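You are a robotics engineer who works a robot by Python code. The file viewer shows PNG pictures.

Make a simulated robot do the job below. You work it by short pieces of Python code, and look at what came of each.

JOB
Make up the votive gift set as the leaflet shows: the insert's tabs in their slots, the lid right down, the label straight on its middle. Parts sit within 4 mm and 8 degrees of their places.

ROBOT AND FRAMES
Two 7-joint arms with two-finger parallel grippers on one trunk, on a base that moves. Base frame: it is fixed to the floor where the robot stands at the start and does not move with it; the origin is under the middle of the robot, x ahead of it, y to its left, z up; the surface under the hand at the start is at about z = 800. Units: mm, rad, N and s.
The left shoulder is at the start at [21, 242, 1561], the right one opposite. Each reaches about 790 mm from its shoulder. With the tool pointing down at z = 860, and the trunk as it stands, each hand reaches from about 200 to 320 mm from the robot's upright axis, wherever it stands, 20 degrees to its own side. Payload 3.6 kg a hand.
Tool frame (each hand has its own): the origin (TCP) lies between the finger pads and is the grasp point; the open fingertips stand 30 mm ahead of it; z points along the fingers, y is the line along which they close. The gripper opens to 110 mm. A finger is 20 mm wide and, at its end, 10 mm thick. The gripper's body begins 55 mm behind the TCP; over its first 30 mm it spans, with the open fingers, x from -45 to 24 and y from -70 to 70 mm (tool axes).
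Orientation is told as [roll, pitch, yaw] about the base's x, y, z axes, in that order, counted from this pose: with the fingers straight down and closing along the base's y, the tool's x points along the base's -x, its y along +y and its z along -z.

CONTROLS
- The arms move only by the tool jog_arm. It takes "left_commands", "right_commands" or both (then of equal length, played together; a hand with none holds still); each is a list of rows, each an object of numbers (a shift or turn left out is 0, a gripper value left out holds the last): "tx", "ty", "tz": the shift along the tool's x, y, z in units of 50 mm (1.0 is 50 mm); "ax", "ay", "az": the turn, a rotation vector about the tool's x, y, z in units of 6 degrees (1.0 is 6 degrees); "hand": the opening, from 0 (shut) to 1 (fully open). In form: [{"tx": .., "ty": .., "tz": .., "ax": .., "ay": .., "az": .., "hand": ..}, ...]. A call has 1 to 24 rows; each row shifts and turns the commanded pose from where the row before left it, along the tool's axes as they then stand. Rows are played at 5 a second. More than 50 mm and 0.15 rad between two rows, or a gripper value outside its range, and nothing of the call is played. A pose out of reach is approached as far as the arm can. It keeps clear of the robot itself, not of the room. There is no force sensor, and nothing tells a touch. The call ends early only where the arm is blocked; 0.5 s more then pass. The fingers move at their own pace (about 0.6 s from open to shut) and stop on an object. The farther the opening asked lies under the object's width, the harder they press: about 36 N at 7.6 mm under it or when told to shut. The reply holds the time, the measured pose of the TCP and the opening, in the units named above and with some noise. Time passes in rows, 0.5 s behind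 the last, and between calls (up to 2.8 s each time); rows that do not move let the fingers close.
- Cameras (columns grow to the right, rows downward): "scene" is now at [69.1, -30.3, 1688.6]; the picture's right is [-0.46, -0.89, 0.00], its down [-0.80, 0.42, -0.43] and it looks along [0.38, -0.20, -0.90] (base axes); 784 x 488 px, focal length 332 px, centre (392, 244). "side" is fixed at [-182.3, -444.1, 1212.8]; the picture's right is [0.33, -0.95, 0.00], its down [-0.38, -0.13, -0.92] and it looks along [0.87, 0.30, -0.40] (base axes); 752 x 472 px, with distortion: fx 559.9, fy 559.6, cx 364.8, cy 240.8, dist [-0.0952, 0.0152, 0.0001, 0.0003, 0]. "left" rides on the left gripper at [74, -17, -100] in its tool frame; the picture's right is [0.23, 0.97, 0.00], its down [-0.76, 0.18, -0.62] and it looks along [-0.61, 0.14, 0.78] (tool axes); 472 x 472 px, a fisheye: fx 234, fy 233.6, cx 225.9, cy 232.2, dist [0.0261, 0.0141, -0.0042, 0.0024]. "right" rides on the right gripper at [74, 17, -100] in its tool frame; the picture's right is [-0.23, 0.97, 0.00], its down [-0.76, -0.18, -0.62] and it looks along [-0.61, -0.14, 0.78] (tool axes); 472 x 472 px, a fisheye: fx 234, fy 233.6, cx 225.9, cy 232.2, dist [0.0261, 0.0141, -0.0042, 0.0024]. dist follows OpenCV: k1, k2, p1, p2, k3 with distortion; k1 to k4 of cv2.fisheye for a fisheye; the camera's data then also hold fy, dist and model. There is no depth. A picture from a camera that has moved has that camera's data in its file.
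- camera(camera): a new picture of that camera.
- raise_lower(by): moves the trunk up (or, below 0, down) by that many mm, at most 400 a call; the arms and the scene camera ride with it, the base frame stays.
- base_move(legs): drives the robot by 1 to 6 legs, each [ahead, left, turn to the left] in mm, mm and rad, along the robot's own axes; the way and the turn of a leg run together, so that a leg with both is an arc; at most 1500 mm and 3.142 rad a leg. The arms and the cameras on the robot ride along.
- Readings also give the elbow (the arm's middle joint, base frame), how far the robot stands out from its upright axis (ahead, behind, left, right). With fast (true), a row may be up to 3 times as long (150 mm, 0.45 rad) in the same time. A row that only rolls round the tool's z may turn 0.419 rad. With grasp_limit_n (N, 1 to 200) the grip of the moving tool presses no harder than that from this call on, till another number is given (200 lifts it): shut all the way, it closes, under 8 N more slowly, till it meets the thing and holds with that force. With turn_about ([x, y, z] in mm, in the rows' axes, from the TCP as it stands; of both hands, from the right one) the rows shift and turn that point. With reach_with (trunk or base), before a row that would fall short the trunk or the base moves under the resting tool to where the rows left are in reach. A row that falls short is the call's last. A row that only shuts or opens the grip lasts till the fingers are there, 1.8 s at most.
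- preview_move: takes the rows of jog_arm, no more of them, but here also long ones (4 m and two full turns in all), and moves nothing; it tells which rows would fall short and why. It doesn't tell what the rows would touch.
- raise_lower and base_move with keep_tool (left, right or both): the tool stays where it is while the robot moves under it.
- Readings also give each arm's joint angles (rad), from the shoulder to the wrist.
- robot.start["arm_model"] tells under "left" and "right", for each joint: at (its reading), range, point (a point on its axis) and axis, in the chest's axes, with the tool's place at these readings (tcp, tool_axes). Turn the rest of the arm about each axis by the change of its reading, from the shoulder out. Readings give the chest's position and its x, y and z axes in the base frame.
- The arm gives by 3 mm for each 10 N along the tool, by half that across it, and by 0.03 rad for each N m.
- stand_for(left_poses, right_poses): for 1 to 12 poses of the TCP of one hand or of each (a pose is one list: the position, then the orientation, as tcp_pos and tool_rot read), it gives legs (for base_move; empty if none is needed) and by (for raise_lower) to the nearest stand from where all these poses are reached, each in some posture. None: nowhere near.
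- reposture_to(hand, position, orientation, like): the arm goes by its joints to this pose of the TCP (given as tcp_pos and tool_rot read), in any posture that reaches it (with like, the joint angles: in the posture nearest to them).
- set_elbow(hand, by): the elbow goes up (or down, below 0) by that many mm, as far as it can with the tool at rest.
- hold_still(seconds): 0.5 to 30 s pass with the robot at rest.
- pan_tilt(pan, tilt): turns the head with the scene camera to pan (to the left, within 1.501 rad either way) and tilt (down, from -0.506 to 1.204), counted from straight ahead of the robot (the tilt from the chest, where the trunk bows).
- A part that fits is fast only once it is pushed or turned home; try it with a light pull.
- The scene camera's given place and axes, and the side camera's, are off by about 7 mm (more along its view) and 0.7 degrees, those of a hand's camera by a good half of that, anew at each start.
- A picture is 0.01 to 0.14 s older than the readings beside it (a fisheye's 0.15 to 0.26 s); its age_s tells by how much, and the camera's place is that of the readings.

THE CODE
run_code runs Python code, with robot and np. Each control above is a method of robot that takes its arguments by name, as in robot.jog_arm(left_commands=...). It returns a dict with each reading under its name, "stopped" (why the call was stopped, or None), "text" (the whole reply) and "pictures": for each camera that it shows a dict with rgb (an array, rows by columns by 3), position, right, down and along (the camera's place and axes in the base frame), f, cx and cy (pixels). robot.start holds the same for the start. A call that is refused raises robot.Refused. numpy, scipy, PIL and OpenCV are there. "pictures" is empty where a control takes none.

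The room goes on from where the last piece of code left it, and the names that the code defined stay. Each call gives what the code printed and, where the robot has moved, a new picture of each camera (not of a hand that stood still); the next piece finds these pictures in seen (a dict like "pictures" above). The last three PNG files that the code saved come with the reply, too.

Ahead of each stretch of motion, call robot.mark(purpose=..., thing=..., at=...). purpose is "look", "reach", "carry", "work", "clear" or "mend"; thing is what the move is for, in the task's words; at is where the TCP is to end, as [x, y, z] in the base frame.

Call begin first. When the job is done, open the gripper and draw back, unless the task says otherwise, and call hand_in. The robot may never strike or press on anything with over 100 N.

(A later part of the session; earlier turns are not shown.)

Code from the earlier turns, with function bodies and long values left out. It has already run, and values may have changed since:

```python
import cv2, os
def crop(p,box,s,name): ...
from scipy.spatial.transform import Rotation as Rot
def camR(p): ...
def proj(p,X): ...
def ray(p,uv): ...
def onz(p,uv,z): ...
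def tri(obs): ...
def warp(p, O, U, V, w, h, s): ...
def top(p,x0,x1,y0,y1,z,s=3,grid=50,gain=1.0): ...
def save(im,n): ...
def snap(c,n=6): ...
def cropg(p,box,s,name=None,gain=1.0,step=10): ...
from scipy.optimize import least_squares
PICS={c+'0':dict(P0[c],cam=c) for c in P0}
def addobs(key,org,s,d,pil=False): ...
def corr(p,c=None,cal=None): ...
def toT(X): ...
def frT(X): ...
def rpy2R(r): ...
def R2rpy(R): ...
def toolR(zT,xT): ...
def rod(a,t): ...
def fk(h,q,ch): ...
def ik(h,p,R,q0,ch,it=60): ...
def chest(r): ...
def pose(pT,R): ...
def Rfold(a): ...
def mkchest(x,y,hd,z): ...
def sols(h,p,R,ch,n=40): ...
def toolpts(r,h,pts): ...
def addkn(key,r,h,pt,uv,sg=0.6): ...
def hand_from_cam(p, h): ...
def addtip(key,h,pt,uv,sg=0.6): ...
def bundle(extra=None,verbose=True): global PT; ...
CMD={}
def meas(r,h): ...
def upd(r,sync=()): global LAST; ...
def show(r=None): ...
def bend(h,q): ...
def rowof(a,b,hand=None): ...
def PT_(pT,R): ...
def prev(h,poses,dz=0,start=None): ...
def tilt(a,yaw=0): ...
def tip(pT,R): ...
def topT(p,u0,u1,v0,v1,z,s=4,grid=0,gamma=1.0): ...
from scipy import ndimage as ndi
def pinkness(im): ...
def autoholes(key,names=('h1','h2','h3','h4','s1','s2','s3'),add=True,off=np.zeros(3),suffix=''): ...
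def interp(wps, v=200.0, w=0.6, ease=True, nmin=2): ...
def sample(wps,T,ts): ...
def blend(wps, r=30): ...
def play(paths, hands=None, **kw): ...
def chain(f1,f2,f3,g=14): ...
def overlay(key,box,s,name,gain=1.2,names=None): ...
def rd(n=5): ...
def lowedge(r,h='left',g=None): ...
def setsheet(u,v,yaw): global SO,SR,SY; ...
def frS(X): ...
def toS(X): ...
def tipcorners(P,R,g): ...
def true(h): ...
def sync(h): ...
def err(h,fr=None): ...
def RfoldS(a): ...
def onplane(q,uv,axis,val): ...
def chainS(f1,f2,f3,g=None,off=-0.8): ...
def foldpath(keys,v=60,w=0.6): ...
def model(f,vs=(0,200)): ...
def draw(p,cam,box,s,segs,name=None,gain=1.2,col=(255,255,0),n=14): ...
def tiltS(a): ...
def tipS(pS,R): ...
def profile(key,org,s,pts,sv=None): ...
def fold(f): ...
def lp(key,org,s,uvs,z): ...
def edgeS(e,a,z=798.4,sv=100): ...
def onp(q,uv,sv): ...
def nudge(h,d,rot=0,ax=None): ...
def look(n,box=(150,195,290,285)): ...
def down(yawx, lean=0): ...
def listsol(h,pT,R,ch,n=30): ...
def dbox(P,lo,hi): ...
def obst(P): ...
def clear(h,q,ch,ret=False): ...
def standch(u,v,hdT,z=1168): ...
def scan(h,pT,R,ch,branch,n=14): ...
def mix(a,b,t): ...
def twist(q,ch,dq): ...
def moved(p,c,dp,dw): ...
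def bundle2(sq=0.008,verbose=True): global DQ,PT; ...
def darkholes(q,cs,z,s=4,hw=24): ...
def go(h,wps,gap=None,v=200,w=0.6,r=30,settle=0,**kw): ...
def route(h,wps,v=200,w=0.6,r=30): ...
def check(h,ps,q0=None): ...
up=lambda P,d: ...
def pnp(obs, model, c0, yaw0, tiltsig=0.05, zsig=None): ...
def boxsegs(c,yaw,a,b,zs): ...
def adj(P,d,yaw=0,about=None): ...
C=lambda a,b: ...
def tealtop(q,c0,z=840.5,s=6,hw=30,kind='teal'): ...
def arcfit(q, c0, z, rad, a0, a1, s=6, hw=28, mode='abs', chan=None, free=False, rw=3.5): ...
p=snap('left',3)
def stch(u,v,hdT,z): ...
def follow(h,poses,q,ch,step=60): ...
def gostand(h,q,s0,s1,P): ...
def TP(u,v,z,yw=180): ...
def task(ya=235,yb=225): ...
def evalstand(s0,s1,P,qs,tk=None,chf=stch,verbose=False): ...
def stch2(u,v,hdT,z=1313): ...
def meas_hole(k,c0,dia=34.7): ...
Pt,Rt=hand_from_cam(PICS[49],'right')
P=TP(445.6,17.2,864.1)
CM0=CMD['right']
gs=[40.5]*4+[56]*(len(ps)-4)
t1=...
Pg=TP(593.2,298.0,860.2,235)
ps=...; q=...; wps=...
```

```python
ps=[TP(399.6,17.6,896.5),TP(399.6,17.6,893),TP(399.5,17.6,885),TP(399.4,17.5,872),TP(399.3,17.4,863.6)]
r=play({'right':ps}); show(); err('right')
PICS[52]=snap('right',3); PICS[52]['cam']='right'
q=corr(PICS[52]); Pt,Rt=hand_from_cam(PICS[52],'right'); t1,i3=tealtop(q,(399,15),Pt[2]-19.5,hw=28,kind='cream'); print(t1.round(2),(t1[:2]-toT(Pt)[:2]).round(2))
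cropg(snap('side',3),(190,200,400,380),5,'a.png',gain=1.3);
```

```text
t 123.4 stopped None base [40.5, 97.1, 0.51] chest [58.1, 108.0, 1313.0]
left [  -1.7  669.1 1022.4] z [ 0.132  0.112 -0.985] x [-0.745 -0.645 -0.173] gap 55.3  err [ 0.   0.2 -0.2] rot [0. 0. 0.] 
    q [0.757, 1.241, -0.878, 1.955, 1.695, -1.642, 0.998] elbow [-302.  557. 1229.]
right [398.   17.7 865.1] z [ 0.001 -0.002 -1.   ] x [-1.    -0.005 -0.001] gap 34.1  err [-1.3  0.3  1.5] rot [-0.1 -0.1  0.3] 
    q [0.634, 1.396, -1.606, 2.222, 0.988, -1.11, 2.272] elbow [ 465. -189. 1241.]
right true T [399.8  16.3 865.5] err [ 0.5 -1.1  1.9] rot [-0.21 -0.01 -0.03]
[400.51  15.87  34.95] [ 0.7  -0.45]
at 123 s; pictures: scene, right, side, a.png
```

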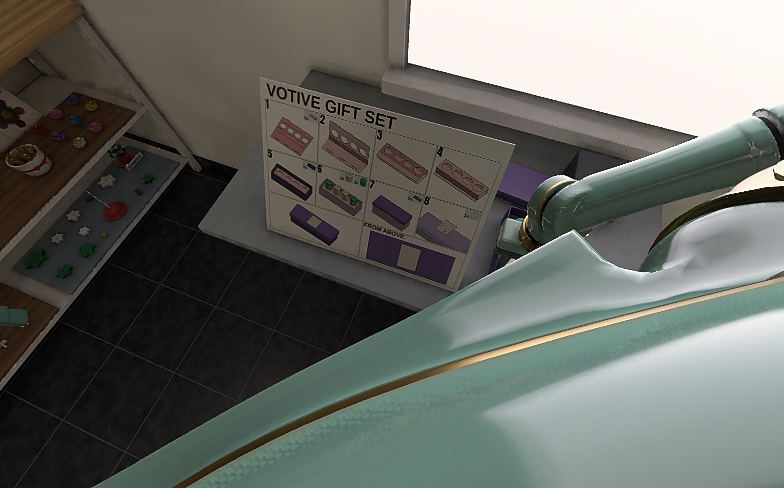

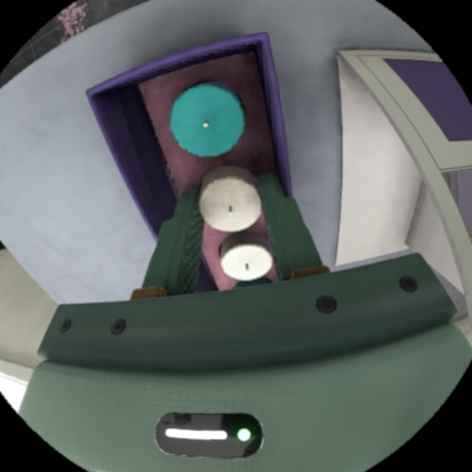

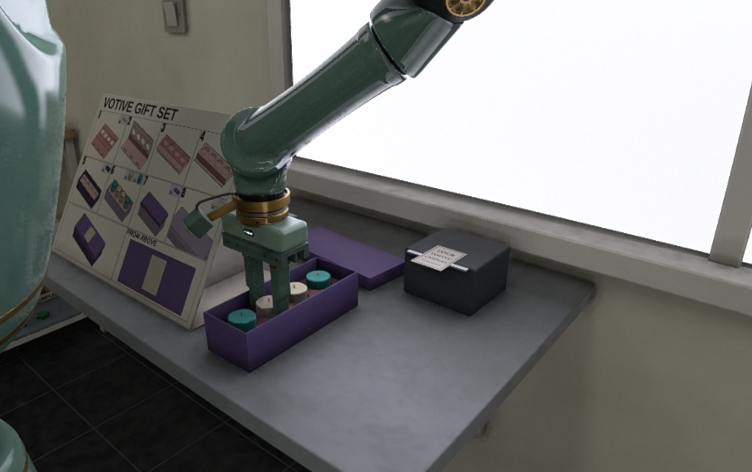

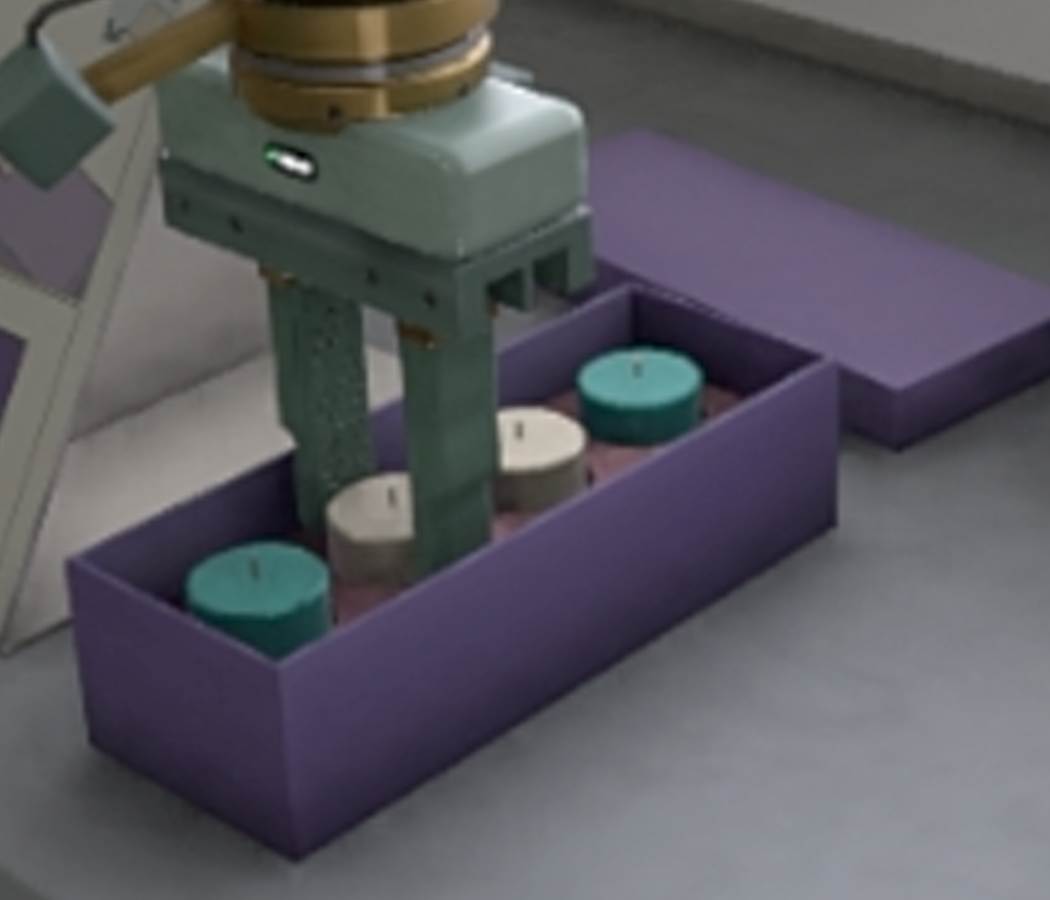

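```python
q=corr(PICS[46]); a=topT(q,310,540,-50,70,803,s=4,grid=10,gamma=2.0)
q=corr(PICS[51]); b=topT(q,310,540,-50,70,803,s=4,grid=10,gamma=2.0)
q=corr(PICS[39]); c=topT(q,310,540,-50,70,803,s=4,grid=10,gamma=2.0)
save(np.hstack([a,b,c]),'a.png')
print(sorted(PICS.keys()))
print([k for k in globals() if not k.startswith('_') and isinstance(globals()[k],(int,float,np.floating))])
p=snap('scene',8); cropg(p,(260,95,510,295),5,'b.png',gain=1.4);
```

```text
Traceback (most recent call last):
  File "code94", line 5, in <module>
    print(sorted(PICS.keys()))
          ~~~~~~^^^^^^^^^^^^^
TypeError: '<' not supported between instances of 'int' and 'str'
at 123 s; pictures: a.png
```

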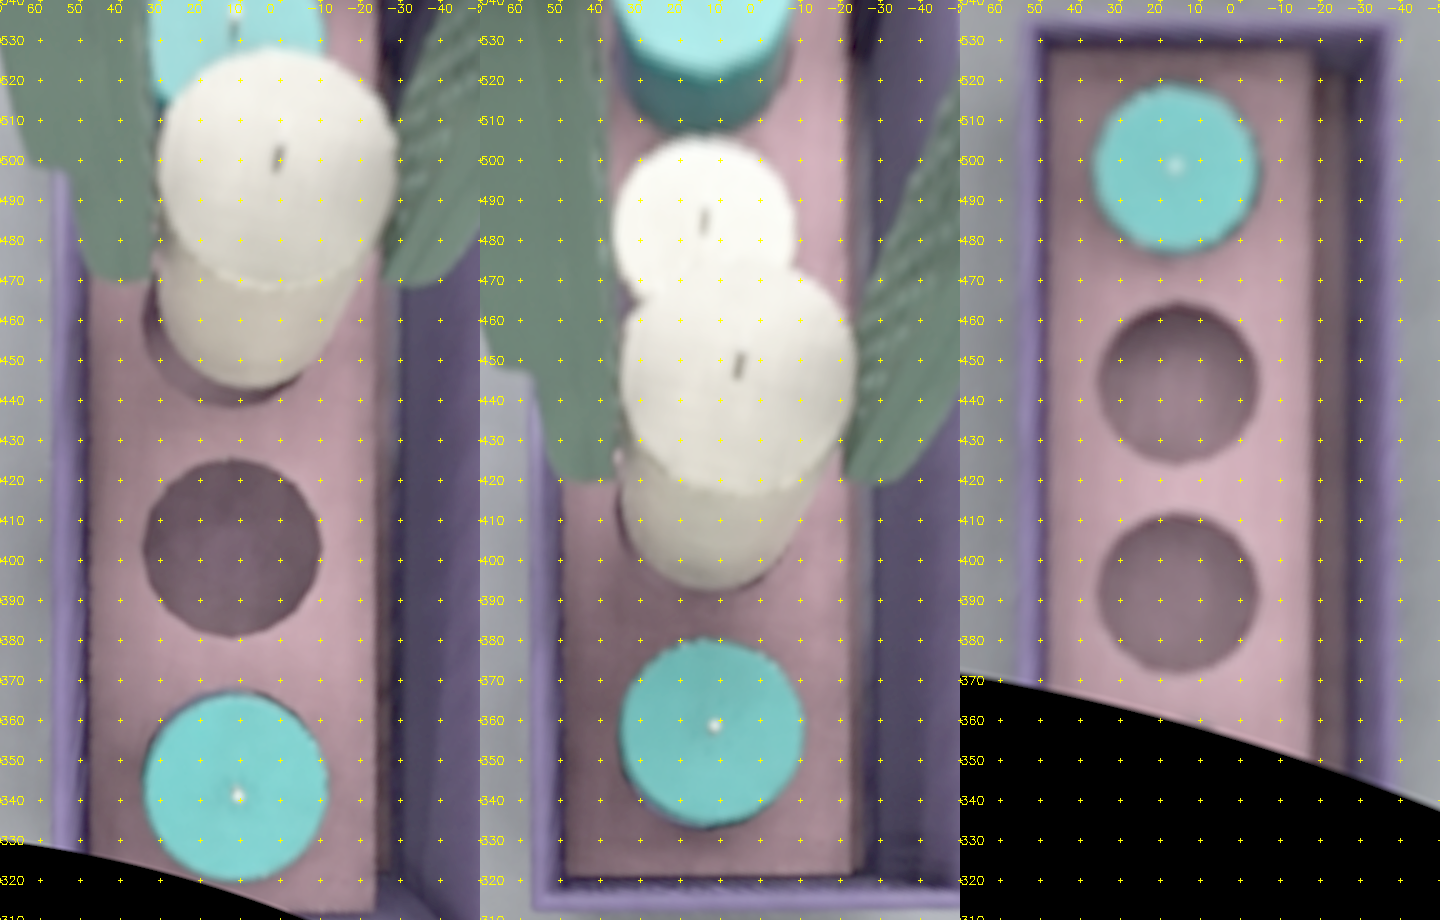

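```python
P=TP(399.3,16.9,863.8)
wps=[TP(399.5,15,915),TP(535,2,918,200),TP(622,82,900,264),TP(626.5,88,872,264)]
CM0=CMD['right']; CMD['right']=P
ps=route('right',wps,v=200,w=0.7,r=22); CMD['right']=CM0
ps=[P]+[up(P,7)]+[x for i,x in enumerate(ps) if x[0][2]>878 or i>3]; ps+=[ps[-1]]*2
print([tuple(int(x) for x in toT(p_[0]).round()) for p_ in ps])
gs=[40]*6+[70,110]+[110]*(len(ps)-8)
if check('right',ps):
    robot.mark(purpose='clear',thing='second cream candle',at=[float(x) for x in frT([399.5,15,915])])
    r=play({'right':ps[:1]},{'right':gs[:1]}); print(r['right_finger_gap'])
    robot.mark(purpose='reach',thing='lid',at=[float(x) for x in frT([626.5,88,835.5])])
    r=play({'right':ps[1:]},{'right':gs[1:]}); show()
    PICS[53]=snap('right'); PICS[53]['cam']='right'; err('right')
    q=corr(PICS[53]); save(topT(q,550,710,-50,230,821.5,s=4,grid=10,gamma=1.3),'a.png')
    PICS[54]=snap('side'); PICS[54]['cam']='side'; cropg(PICS[54],(190,200,520,380),4,'b.png',gain=1.3)
```

```text
[(399, 17, 864), (399, 17, 871), (399, 16, 883), (415, 13, 915), (455, 10, 916), (494, 6, 917), (530, 5, 917), (546, 13, 916), (557, 23, 913), (568, 32, 911), (579, 42, 909), (590, 52, 907), (600, 62, 904), (611, 72, 902), (623, 84, 891), (626, 88, 872), (626, 88, 872), (626, 88, 872)]
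18 rows; every row is in reach ; min clear (18, 'leaf') end (66, 'sill') [ 0.89  1.16 -1.39  1.4   1.69 -1.22 -0.01]
40.1
t 127.5 stopped None base [40.5, 97.1, 0.51] chest [58.0, 108.1, 1313.0]
left [  -1.7  669.1 1022.4] z [ 0.132  0.112 -0.985] x [-0.745 -0.645 -0.173] gap 55.3  err [ 0.   0.2 -0.2] rot [0. 0. 0.] 
    q [0.757, 1.241, -0.878, 1.955, 1.695, -1.642, 0.998] elbow [-302.  557. 1229.]
right [627.2  88.6 873.3] z [-0.001  0.    -1.   ] x [-0.106 -0.994 -0.   ] gap 110.0  err [0.7 0.6 1.3] rot [ 0.   0.1 -0.1] 
    q [0.941, 1.161, -1.452, 1.405, 1.7, -1.199, -0.007] elbow [ 498. -120. 1219.]
right true T [628.4  88.6 873.5] err [1.9 0.6 1.5] rot [-0.12 -0.19 -0.35]
at 128 s; pictures: scene, right, side, a.png, b.png
```

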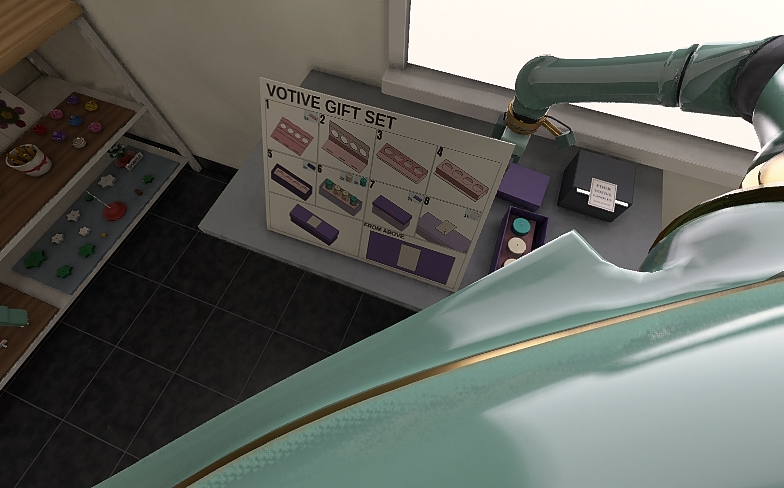

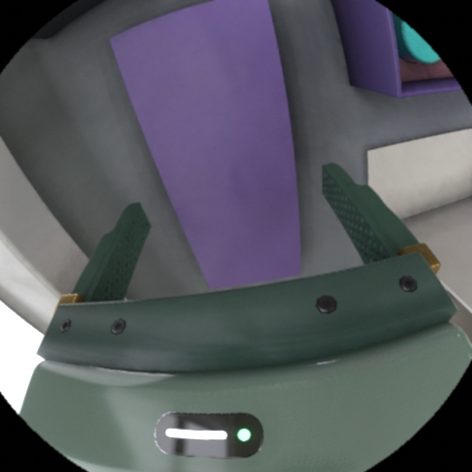

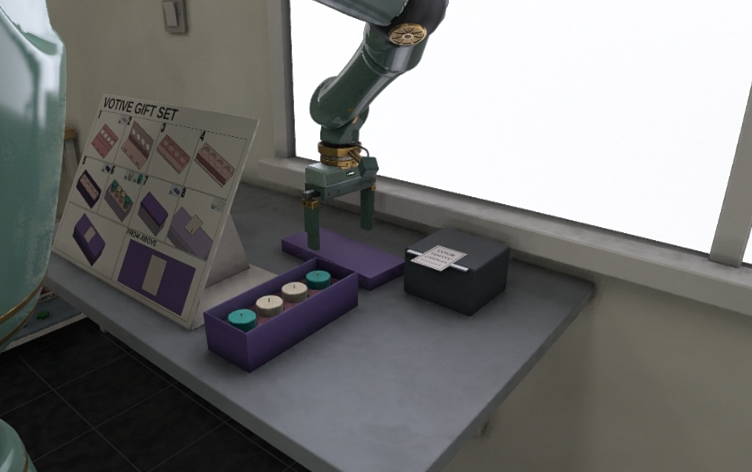

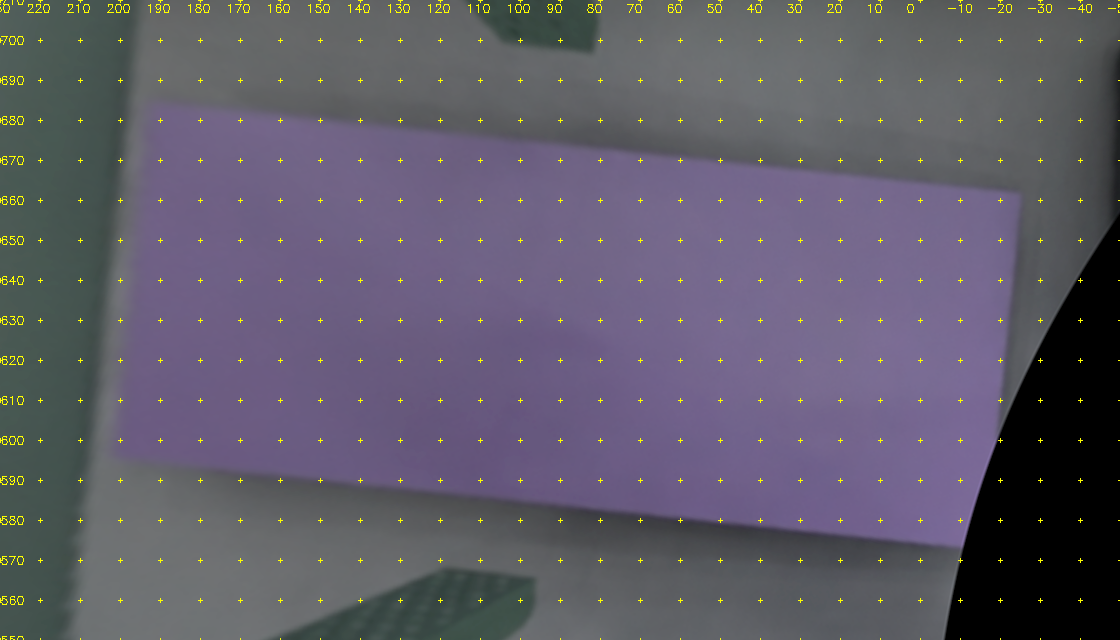

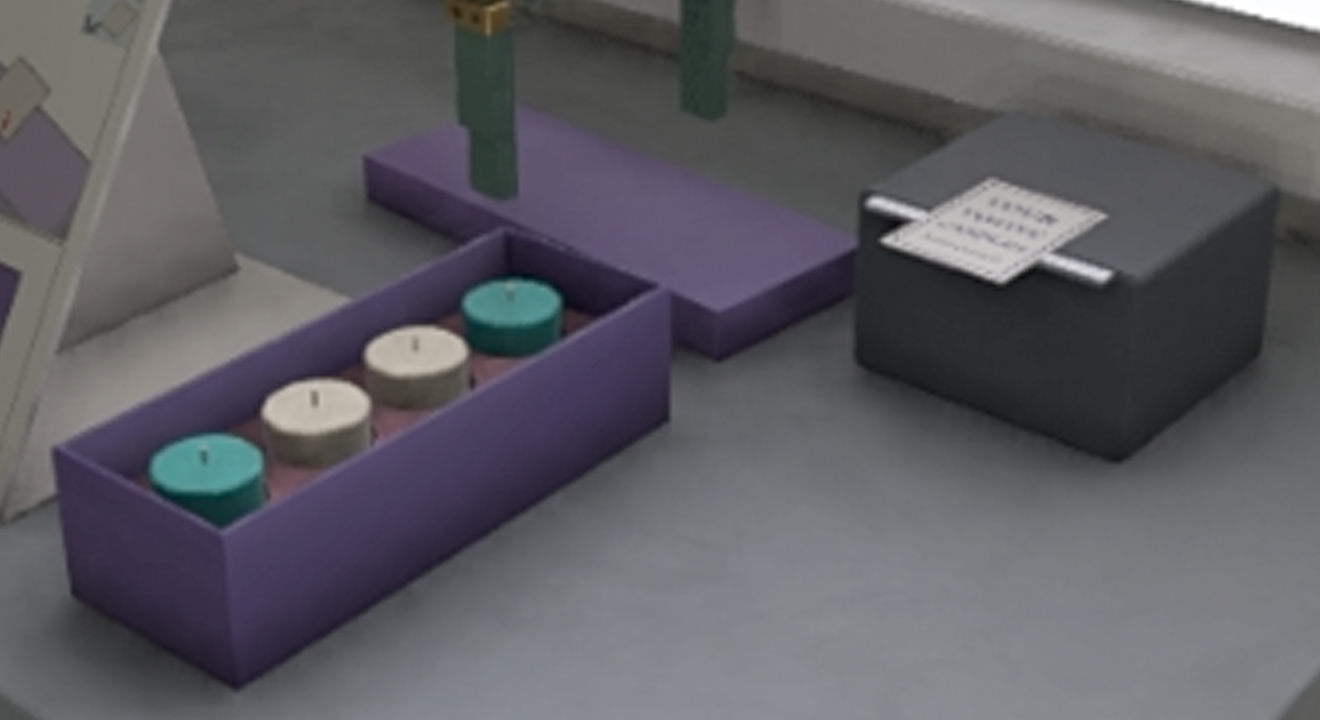

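```python
def edgepts(q,A,B,nrm,chan,rw=4,n=30,sig=0.5,step=0.1):
    # A,B,nrm in T frame (3D); search along nrm for the strongest edge of chan-weighted colour (chan None: any)
    rr=np.arange(-rw,rw+1e-6,step); img=q['rgb'].astype(np.float32); out=[]
    A=np.array(A,float);B=np.array(B,float);nrm=np.array(nrm,float); d=(B-A)/np.linalg.norm(B-A)
    for t in np.linspace(0,1,n):
        P0=A+(B-A)*t; prof=0
        for o in (-1,0,1):
            X=P0+o*d+rr[:,None]*nrm; uv=proj(q,frT(X))
            if uv.min()<1 or uv[:,0].max()>img.shape[1]-2 or uv[:,1].max()>img.shape[0]-2: prof=None;break
            prof=prof+cv2.remap(img,uv[:,0].astype(np.float32)[None],uv[:,1].astype(np.float32)[None],cv2.INTER_CUBIC)[0]
        if prof is None: continue
        g=ndi.gaussian_filter1d(prof/3,sig/step,axis=0,order=1)/step
        s=np.linalg.norm(g,axis=1) if chan is None else g@np.array(chan,float)
        i=s.argmax()
        if 2<i<len(rr)-3: out.append((P0+rr[i]*nrm,s[i]))
    return np.array([o[0] for o in out]).reshape(-1,3)
def rectfit(q,c0,yaw0,a,b,z,sides,chan,rw=4,fix=None,sig=0.5):
    # a: length along yaw, b: width. sides: dict name->(t0,t1) in -1..1 ; names 'a+','a-','b+','b-'
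    x=np.array([c0[0],c0[1],np.radians(yaw0),a,b])
    for it in range(2):
        ea=np.array([np.cos(x[2]),np.sin(x[2]),0]); eb=np.array([-ea[1],ea[0],0]); c=np.array([x[0],x[1],z]); pts={}
        for k,rngs in sides.items():
            sg=1 if k[1]=='+' else -1; L=[]
            for t0,t1 in (rngs if isinstance(rngs,list) else [rngs]):
                if k[0]=='a': A=c+sg*ea*x[3]/2+eb*x[4]/2*t0; B=c+sg*ea*x[3]/2+eb*x[4]/2*t1; nr=sg*ea
                else: A=c+sg*eb*x[4]/2+ea*x[3]/2*t0; B=c+sg*eb*x[4]/2+ea*x[3]/2*t1; nr=sg*eb
                L.append(edgepts(q,A,B,nr,chan[k] if isinstance(chan,dict) else chan,rw if it==0 else min(rw,2.5),n=max(4,int(np.linalg.norm(B-A)/3)),sig=sig))
            pts[k]=np.vstack(L)
        def res(y,split=False):
            ea=np.array([np.cos(y[2]),np.sin(y[2])]); eb=np.array([-ea[1],ea[0]]); o=[]
            for k,P in pts.items():
                sg=1 if k[1]=='+' else -1
                o.append(sg*((P[:,:2]-y[:2])@(ea if k[0]=='a' else eb))-(y[3] if k[0]=='a' else y[4])/2)
            if split: return o
            wa=10 if fix and 'a' in fix else 1e-3; wb=10 if fix and 'b' in fix else 1e-3
            return np.concatenate(o+[[wa*(y[3]-a),wb*(y[4]-b)]])
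        x=least_squares(res,x,loss='soft_l1',f_scale=0.3).x
    info={k:(len(o),round(float(np.median(o)),2),round(float(np.std(o)),2)) for k,o in zip(pts,res(x,True)) if len(o)}
    return np.array([x[0],x[1],np.degrees(x[2]),x[3],x[4]]).round(2),info,pts
PUR=(-0.5,1,-0.5)  # purple -> other, going outward
for k,sd in ((53,{'a+':(-.9,.9),'a-':(-.9,.2),'b+':(-.85,.9),'b-':(-.9,.9)}),(39,{'a+':(-.9,.9),'a-':(-.9,.9),'b-':[(-.9,-.6),(0,.9)]})):
    q=corr(PICS[k]); x,info,_=rectfit(q,(628,88),84,218,88,821.5,sd,PUR,fix='b' if k==39 else None); print(k,x,info)
Pt,Rt=hand_from_cam(PICS[53],'right'); print(toT(Pt),np.degrees(np.arctan2(*toT(Rt[:,0])[1::-1])))
```

```text
53 [628.71  88.31  83.98 219.43  89.85] {'a+': (26, 0.03, 0.38), 'a-': (14, -0.01, 0.07), 'b+': (64, 0.0, 0.12), 'b-': (65, 0.0, 0.1)}
39 [627.04  86.93  83.94 218.91  88.  ] {'a+': (26, -0.03, 0.46), 'a-': (26, -0.01, 0.34), 'b-': (42, 0.0, 0.56)}
[628.399  88.638 873.499] -96.35137875042236
at 128 s; pictures: none, as the robot has not moved
```

```python
Pg=TP(626.9,87.8,835.0,264.2)
ps=route('right',[Pg],v=90)
r=play({'right':ps},{'right':[110,110,104,100][:len(ps)]})
r=play({'right':[Pg]},{'right':0},grasp_limit_n=22); show()
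PICS[55]=snap('right'); PICS[55]['cam']='right'; err('right')
q=corr(PICS[55]); Pt,Rt=hand_from_cam(PICS[55],'right')
save(topT(q,550,710,-50,230,821.5,s=4,grid=10,gamma=1.3),'a.png')
x,info,_=rectfit(q,(628.5,88.3),84,219,89,821.5,{'a-':(-.5,.2),'b+':[(-.6,-.2)],'b-':[(-.6,-.2)]},PUR,fix='a'); print(x,info)
```

```text
t 130.3 stopped None base [40.5, 97.1, 0.512] chest [58.1, 108.1, 1313.0]
left [  -1.7  669.1 1022.4] z [ 0.132  0.112 -0.985] x [-0.745 -0.645 -0.173] gap 55.3  err [ 0.   0.2 -0.2] rot [0. 0. 0.] 
    q [0.757, 1.241, -0.878, 1.955, 1.695, -1.642, 0.998] elbow [-302.  557. 1229.]
right [627.1  88.2 834.7] z [-0.003 -0.002 -1.   ] x [-0.104 -0.995  0.002] gap 88.4  err [ 0.2  0.4 -0.3] rot [-0.1  0.2 -0.2] 
    q [0.881, 1.087, -1.452, 1.292, 1.677, -1.119, -0.075] elbow [ 495. -105. 1201.]
right true T [626.3  87.  836.5] err [-0.6 -0.8  1.5] rot [-0.19  0.14 -0.45]
[626.53  88.27  83.96 219.    89.67] {'a-': (2, 0.0, 0.0), 'b+': (14, -0.01, 0.03), 'b-': (14, 0.01, 0.04)}
at 130 s; pictures: scene, right, side, a.png
```

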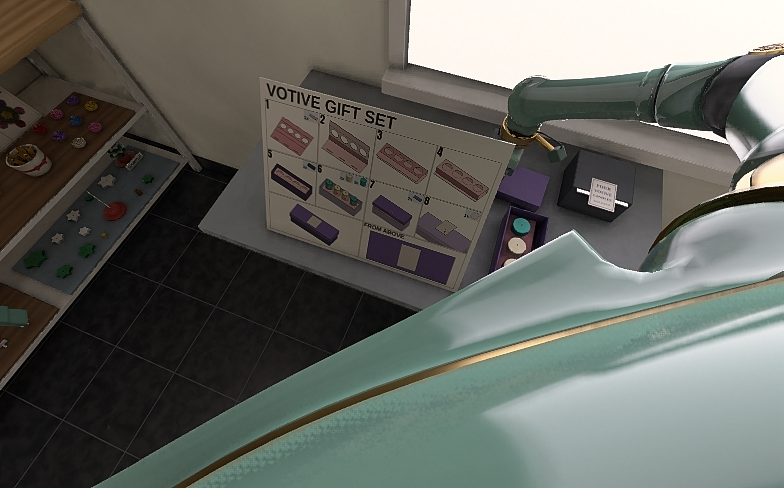

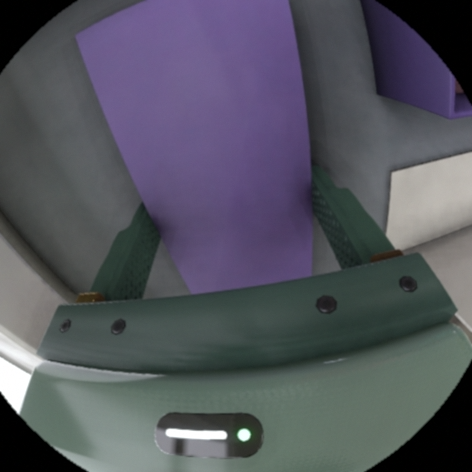

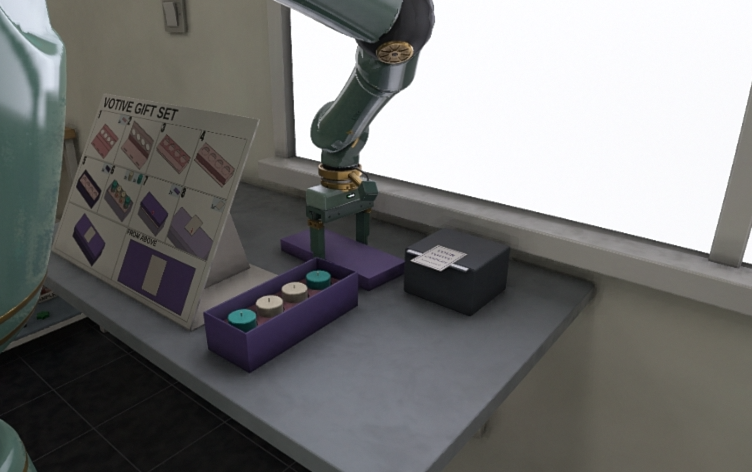

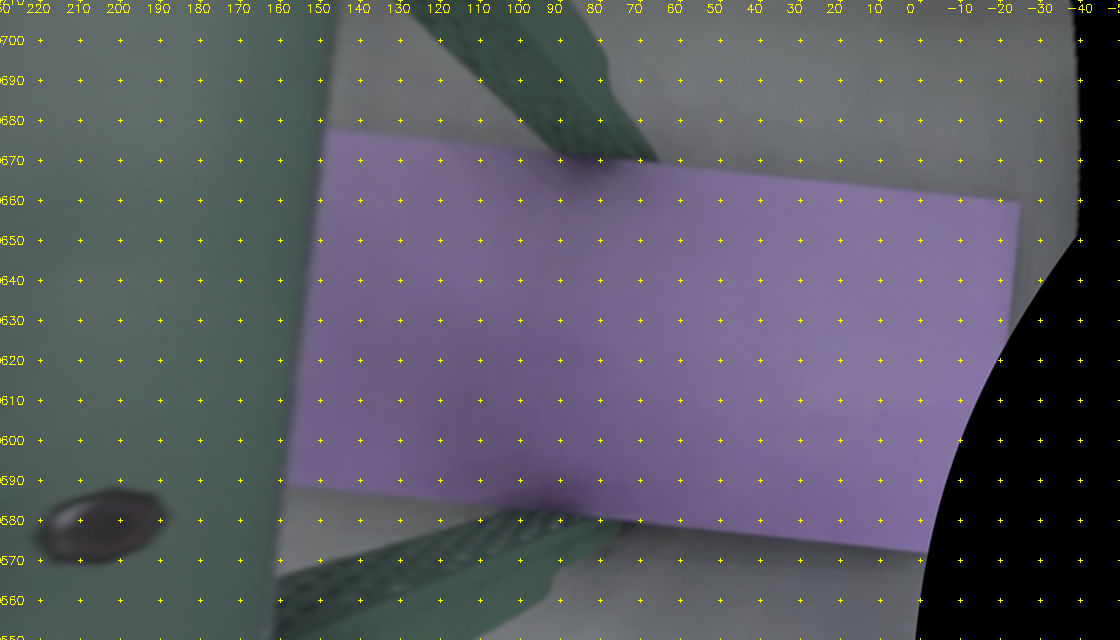

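```python
for k in (51,52,46,48,42):
    q=corr(PICS[k])
    sd={51:{'a-':(-.8,.8),'b+':(-.9,-.45),'b-':(-.9,-.45)},52:{'a-':(-.8,.8),'b+':(-.9,-.45),'b-':(-.9,-.45)},46:{'b+':(-.7,0),'b-':(-.7,0)},48:{'b+':(-.7,0),'b-':(-.7,0)},42:{'a+':(-.8,.8),'b+':(-.2,.9),'b-':(-.2,.9)}}[k]
    x,info,_=rectfit(q,(422.3,10.3),0,209.5,80.7,855.5,sd,(0,1,0),fix='a',rw=3); print(k,x,info)
wps=[TP(626,87,915,264),TP(575,35,926,222),TP(500,10,922,182),TP(424,10.5,915,180),TP(422.3,10.8,897,180)]
ps=route('right',wps,v=170,w=0.6,r=22); ps+=[ps[-1]]*2
print([tuple(int(x) for x in toT(p_[0]).round()) for p_ in ps])
if check('right',ps):
    robot.mark(purpose='carry',thing='lid',at=[float(x) for x in frT([422.3,10.8,871])])
    r=play({'right':ps}); show(); err('right')
    PICS[56]=snap('right'); PICS[56]['cam']='right'
    PICS[57]=snap('side',8); PICS[57]['cam']='side'; cropg(PICS[57],(190,220,390,380),6,'b.png',gain=1.4)
```

```text
51 [425.53   9.8    0.18 209.5   81.06] {'a-': (21, 0.04, 0.22), 'b+': (15, -0.0, 0.07), 'b-': (15, 0.01, 0.07)}
52 [423.15   9.77   0.56 209.5   79.68] {'a-': (21, -0.04, 0.68), 'b+': (15, -0.0, 0.13), 'b-': (15, -0.02, 0.1)}
46 [1856.55    6.69   -0.06  209.5    81.24] {'b+': (24, 0.01, 0.14), 'b-': (24, 0.03, 0.08)}
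48 [573.08   8.7   -0.18 209.5   80.29] {'b+': (24, 0.03, 0.09), 'b-': (24, 0.03, 0.09)}
42 [420.11  10.34  -0.2  209.5   79.91] {'a+': (21, -0.01, 0.2), 'b+': (38, -0.01, 0.41), 'b-': (38, 0.03, 0.21)}
[(627, 88, 851), (626, 87, 883), (622, 83, 910), (614, 75, 917), (606, 67, 919), (598, 59, 921), (590, 51, 923), (582, 43, 924), (572, 36, 925), (562, 31, 925), (550, 27, 925), (537, 22, 924), (525, 18, 923), (512, 14, 923), (490, 11, 921), (458, 10, 918), (427, 11, 912), (422, 11, 897), (422, 11, 897), (422, 11, 897)]
20 rows; every row is in reach ; min clear (24, 'leaf') end (24, 'leaf') [ 0.76  1.5  -1.64  2.26  1.12 -1.1   2.16]
t 134.5 stopped None base [40.5, 97.1, 0.51] chest [57.9, 108.0, 1313.0]
left [  -1.9  669.  1022.5] z [ 0.132  0.112 -0.985] x [-0.745 -0.645 -0.173] gap 55.3  err [-0.2  0.2 -0.1] rot [0. 0. 0.] 
    q [0.757, 1.241, -0.878, 1.955, 1.695, -1.642, 0.998] elbow [-302.  557. 1229.]
right [420.2  11.3 896.6] z [-0.007 -0.001 -1.   ] x [-1.    -0.001  0.007] gap 88.4  err [-2.1  0.5 -0.4] rot [-0.1  0.4  0. ] 
    q [0.693, 1.503, -1.573, 2.258, 1.127, -1.105, 2.147] elbow [ 463. -209. 1270.]
right true T [421.6  10.4 896.9] err [-0.7 -0.4 -0.1] rot [-0.18  0.35 -0.13]
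at 135 s; pictures: scene, right, side, b.png
```

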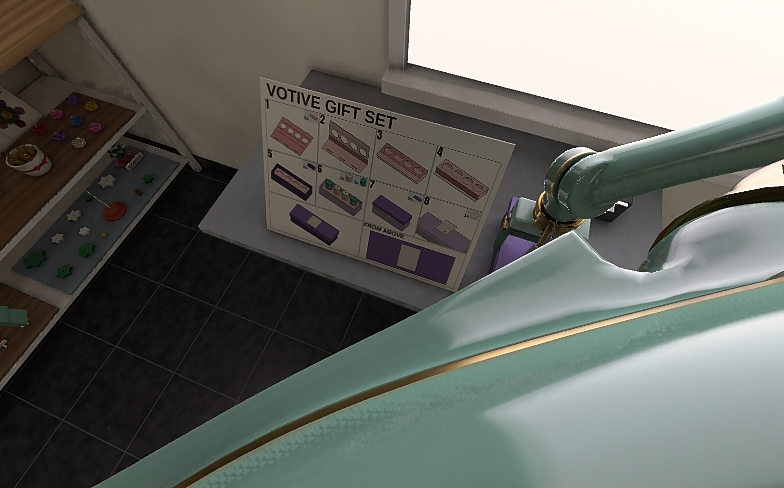

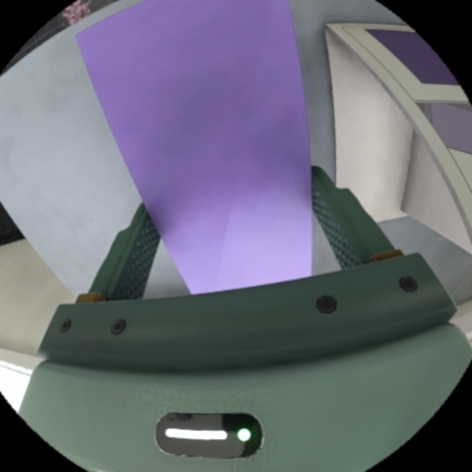

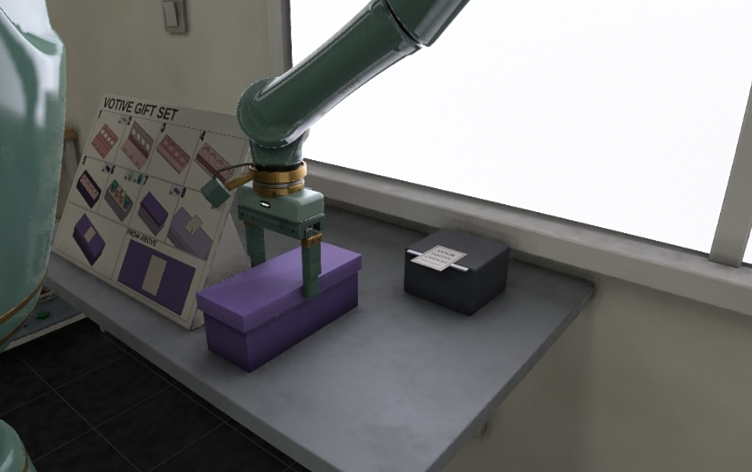

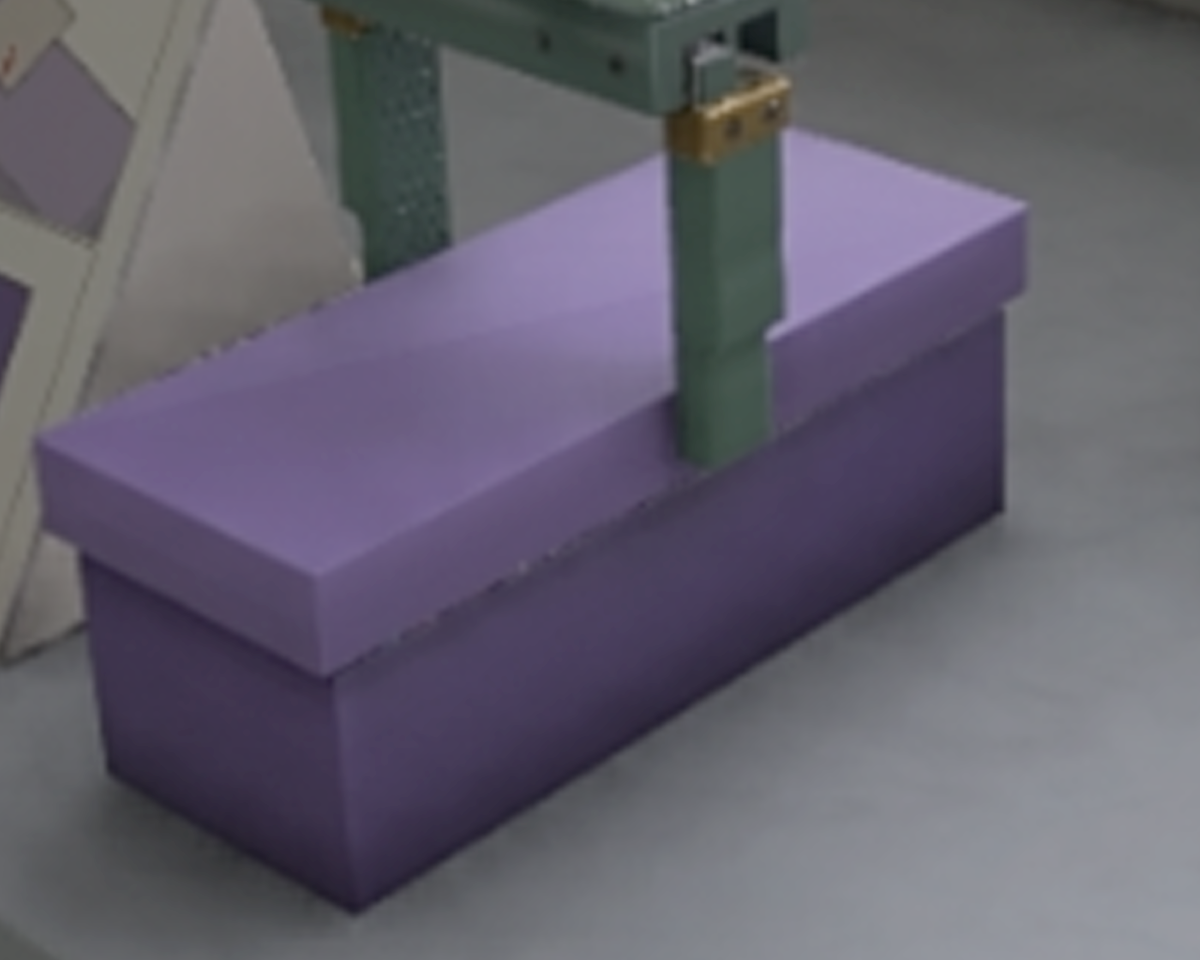

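```python
ims=[]
for k in (51,56,46,48):
    q=corr(PICS[k]); ims.append(topT(q,300,560,70,170,802,s=3.5,grid=10,gamma=1.2))
    e1=edgepts(q,(400,101,802),(510,101,802),(0,-1,0),(-1,-1,-1),rw=6,n=30)
    e2=edgepts(q,(530,108,802),(530,150,802),(1,0,0),(-1,-1,-1),rw=10,n=14)
    pf=np.polyfit(e1[:,0]-455,e1[:,1],1)
    print(k,'right edge v',pf[1].round(2),'yaw',np.degrees(pf[0]).round(2),'far edge u',np.median(e2[:,0]).round(2),np.std(e2[:,0]).round(2), 'tcp',toT(hand_from_cam(PICS[k],'right')[0]).round(1))
save(np.hstack(ims),'a.png')
q=corr(PICS[56]); Pt,Rt=hand_from_cam(PICS[56],'right')
for dz in (-15,-14,-13):
    x,info,_=rectfit(q,(422,10.5),0,219,89,Pt[2]+dz,{'a-':(-.9,-.2),'b+':[(-.7,-.25),(0.2,0.5)],'b-':[(-.9,-.25),(0.25,0.5)]},PUR,fix='a'); print(dz,x,info)
ims=[topT(corr(PICS[k]),300,400,-45,65,855.5,s=5,grid=10,gamma=1.8) for k in (51,52)]
save(np.hstack(ims),'b.png')
```

```text
51 right edge v 102.29 yaw 0.54 far edge u 520.8 0.06 tcp [397.3  16.2 900.1]
56 right edge v 101.26 yaw -1.63 far edge u 532.5 7.23 tcp [421.6  10.4 896.9]
46 right edge v 101.75 yaw 0.59 far edge u 520.7 0.03 tcp [446.5  11.7 901.9]
48 right edge v 102.0 yaw 0.43 far edge u 520.5 0.06 tcp [446.4  16.1 897.2]
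-15 [422.88  10.08   0.04 219.    89.64] {'a-': (7, 0.0, 0.0), 'b+': (26, 0.01, 0.06), 'b-': (32, -0.0, 0.07)}
-14 [423.28  10.21   0.03 219.    88.81] {'a-': (7, 0.0, 0.0), 'b+': (26, -0.01, 0.06), 'b-': (32, 0.0, 0.09)}
-13 [423.67  10.35   0.03 219.    87.95] {'a-': (7, -0.01, 0.03), 'b+': (26, -0.01, 0.07), 'b-': (32, 0.01, 0.09)}
at 135 s; pictures: a.png, b.png
```

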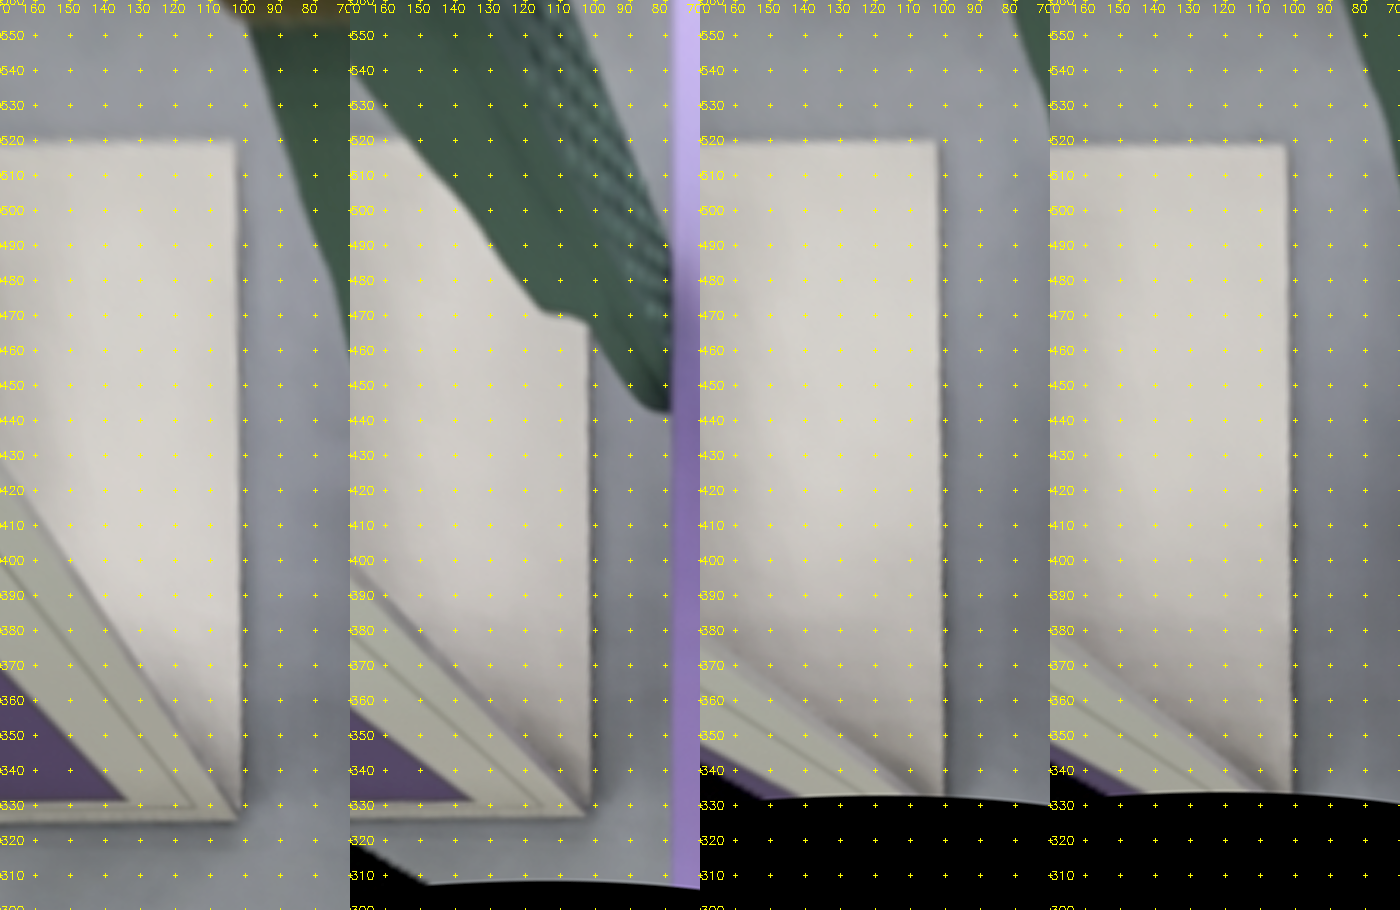

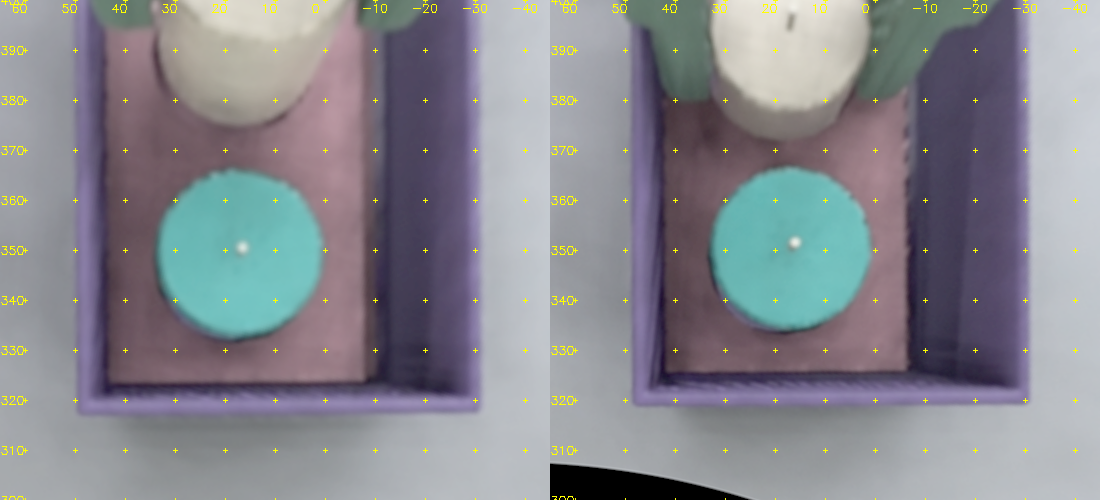

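```python
for k in (51,56):
    q=corr(PICS[k])
    e1=edgepts(q,(370,101,802),(445,101,802),(0,-1,0),(-1,-1,-1),rw=4,n=30)
    e2=edgepts(q,(326,112,802),(326,160,802),(-1,0,0),(-1,-1,-1),rw=3,n=14)
    pf=np.polyfit(e1[:,0]-410,e1[:,1],1)
    print(k,'right edge v',pf[1].round(2),'yaw',np.degrees(pf[0]).round(2),'front edge u',np.median(e2[:,0]).round(2),np.std(e2[:,0]).round(2))
q=corr(PICS[51]); e=edgepts(q,(317.3,-20,855.5),(317.3,40,855.5),(-1,0,0),PUR,rw=2); print('box near end',np.median(e[:,0]).round(2),np.degrees(np.polyfit(e[:,1],e[:,0],1)[0]).round(2))
# side camera model fit
def cuboid_edges(x,a,b,z0,z1):
    # x: u,v,dz,yaw,tilt about u, tilt about v
    Rm=Rot.from_rotvec([x[4],x[5],x[3]]).as_matrix(); c=np.array([x[0],x[1],z1+x[2]])
    C=lambda i,j,k: c+Rm@np.array([i*a/2,j*b/2,(z0-z1) if k==0 else 0])
    return {'vNL':(C(-1,1,0),C(-1,1,1)),'vNR':(C(-1,-1,0),C(-1,-1,1)),'vFR':(C(1,-1,0),C(1,-1,1)),
            'bN':(C(-1,1,0),C(-1,-1,0)),'bR':(C(-1,-1,0),C(1,-1,0)),'tN':(C(-1,1,1),C(-1,-1,1)),'tR':(C(-1,-1,1),C(1,-1,1)),'tF':(C(1,-1,1),C(1,1,1)),'tL':(C(-1,1,1),C(1,1,1))}
def imgedge(q,A,B,t0,t1,chan,rw=2.5,n=14):
    img=q['rgb'].astype(np.float32); out=[]; rr=np.arange(-rw,rw+1e-6,0.1)
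    for t in np.linspace(t0,t1,n):
        uv=proj(q,frT(np.array([A+(B-A)*t,A+(B-A)*(t+0.01)]))); d=uv[1]-uv[0]; d/=np.linalg.norm(d); nr=np.array([-d[1],d[0]]); prof=0
        for o in (-1,0,1):
            X=uv[0]+o*d+rr[:,None]*nr; prof=prof+cv2.remap(img,X[:,0].astype(np.float32)[None],X[:,1].astype(np.float32)[None],cv2.INTER_CUBIC)[0]
        g=ndi.gaussian_filter1d(prof/3,5,axis=0,order=1,mode='nearest'); s=np.linalg.norm(g,axis=1) if chan is None else np.abs(g@np.array(chan,float)); i=s.argmax()
        if 1<i<len(rr)-2: out.append((t,uv[0]+rr[i]*nr,nr))
    return out
def cubfit(q,x0,a,b,z0,z1,use,sig,rw=2.5):
    x=np.array(x0,float)
    for it in range(3):
        E=cuboid_edges(x,a,b,z0,z1); obs=[(k,o) for k,t0,t1,ch in use for o in imgedge(q,*E[k],t0,t1,ch,rw)]
        def res(y):
            E=cuboid_edges(y,a,b,z0,z1); X=np.array([E[k][0]+(E[k][1]-E[k][0])*o[0] for k,o in obs]); uv=proj(q,frT(X))
            return np.concatenate([[(uv[i]-o[1])@o[2] for i,(k,o) in enumerate(obs)],(y-x0)/np.array(sig)])
        so=least_squares(res,x,loss='soft_l1',f_scale=0.3,x_scale=[1,1,1,.01,.01,.01]); x=so.x
    rs=so.fun[:len(obs)]; ks=np.array([k for k,o in obs])
    print(x[:3].round(2),np.degrees(x[3:]).round(2),{k:round(float(np.median(rs[ks==k])),2) for k in dict.fromkeys(ks.tolist())}); return x
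qs=corr(PICS[57])
xb=cubfit(qs,[422.3,10,0,0,0,0],209.5,80.7,800,855.5,[('vNL',.1,.6,None),('vNR',.1,.6,None),('vFR',.1,.6,None),('bN',.1,.9,(1,-2,1)),('bR',.05,.95,(1,-2,1))],[50,50,.01,1,1e-4,1e-4])
xb2=cubfit(corr(PICS[54]),[422.3,10,0,0,0,0],209.5,80.7,800,855.5,[('vNL',.1,.9,None),('vNR',.1,.9,None),('vFR',.1,.7,None),('tL',.05,.45,None),('tR',.05,.95,None),('tN',.1,.9,None)],[50,50,.01,1,1e-4,1e-4])
for dz in (-1,0,1):
    xl=cubfit(qs,[422.3,10,dz,0,0,0],217.5,88.7,861.2,882.7,[('vNL',.2,.8,None),('vNR',.2,.8,None),('vFR',.2,.8,None),('tN',.1,.9,None),('tR',.05,.35,None),('tR',.62,.95,None),('tF',.1,.9,None),('tL',.05,.3,None),('tL',.5,.72,None),('bN',.2,.9,None),('bR',.05,.35,None),('bR',.62,.9,None)],[50,50,.01,1,1e-2,2e-2])
```

```text
51 right edge v 101.86 yaw 0.56 front edge u 325.55 0.13
56 right edge v 101.93 yaw 0.42 front edge u 326.7 0.1
box near end 317.3 -0.44
[422.63  11.89   0.  ] [ 0.37  0.   -0.  ] {'vNL': 0.0, 'vNR': 0.0, 'vFR': 0.01, 'bN': -0.1, 'bR': 0.1}
[422.74  11.79  -0.  ] [ 0.43 -0.    0.  ] {'vNL': 0.15, 'vNR': 0.14, 'vFR': -0.05, 'tL': -0.52, 'tR': 0.94, 'tN': 1.43}
[422.37  12.04  -1.  ] [0.13 0.06 0.25] {'vNL': -0.2, 'vNR': 0.09, 'vFR': 0.21, 'tN': 0.21, 'tR': 0.1, 'tF': -0.29, 'tL': -0.0, 'bN': -0.3, 'bR': -0.45}
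[421.16  10.64  -0.  ] [ 0.24 -0.02  0.34] {'vNL': -0.31, 'vNR': 0.09, 'vFR': 0.39, 'tN': 0.23, 'tR': 0.08, 'tF': -0.24, 'tL': -0.01, 'bN': -0.27, 'bR': -0.46}
[419.95   9.21   1.  ] [ 0.32 -0.12  0.45] {'vNL': -0.51, 'vNR': 0.19, 'vFR': 0.59, 'tN': 0.2, 'tR': 0.09, 'tF': -0.2, 'tL': -0.11, 'bN': -0.2, 'bR': -0.36}
at 135 s; pictures: none, as the robot has not moved
```

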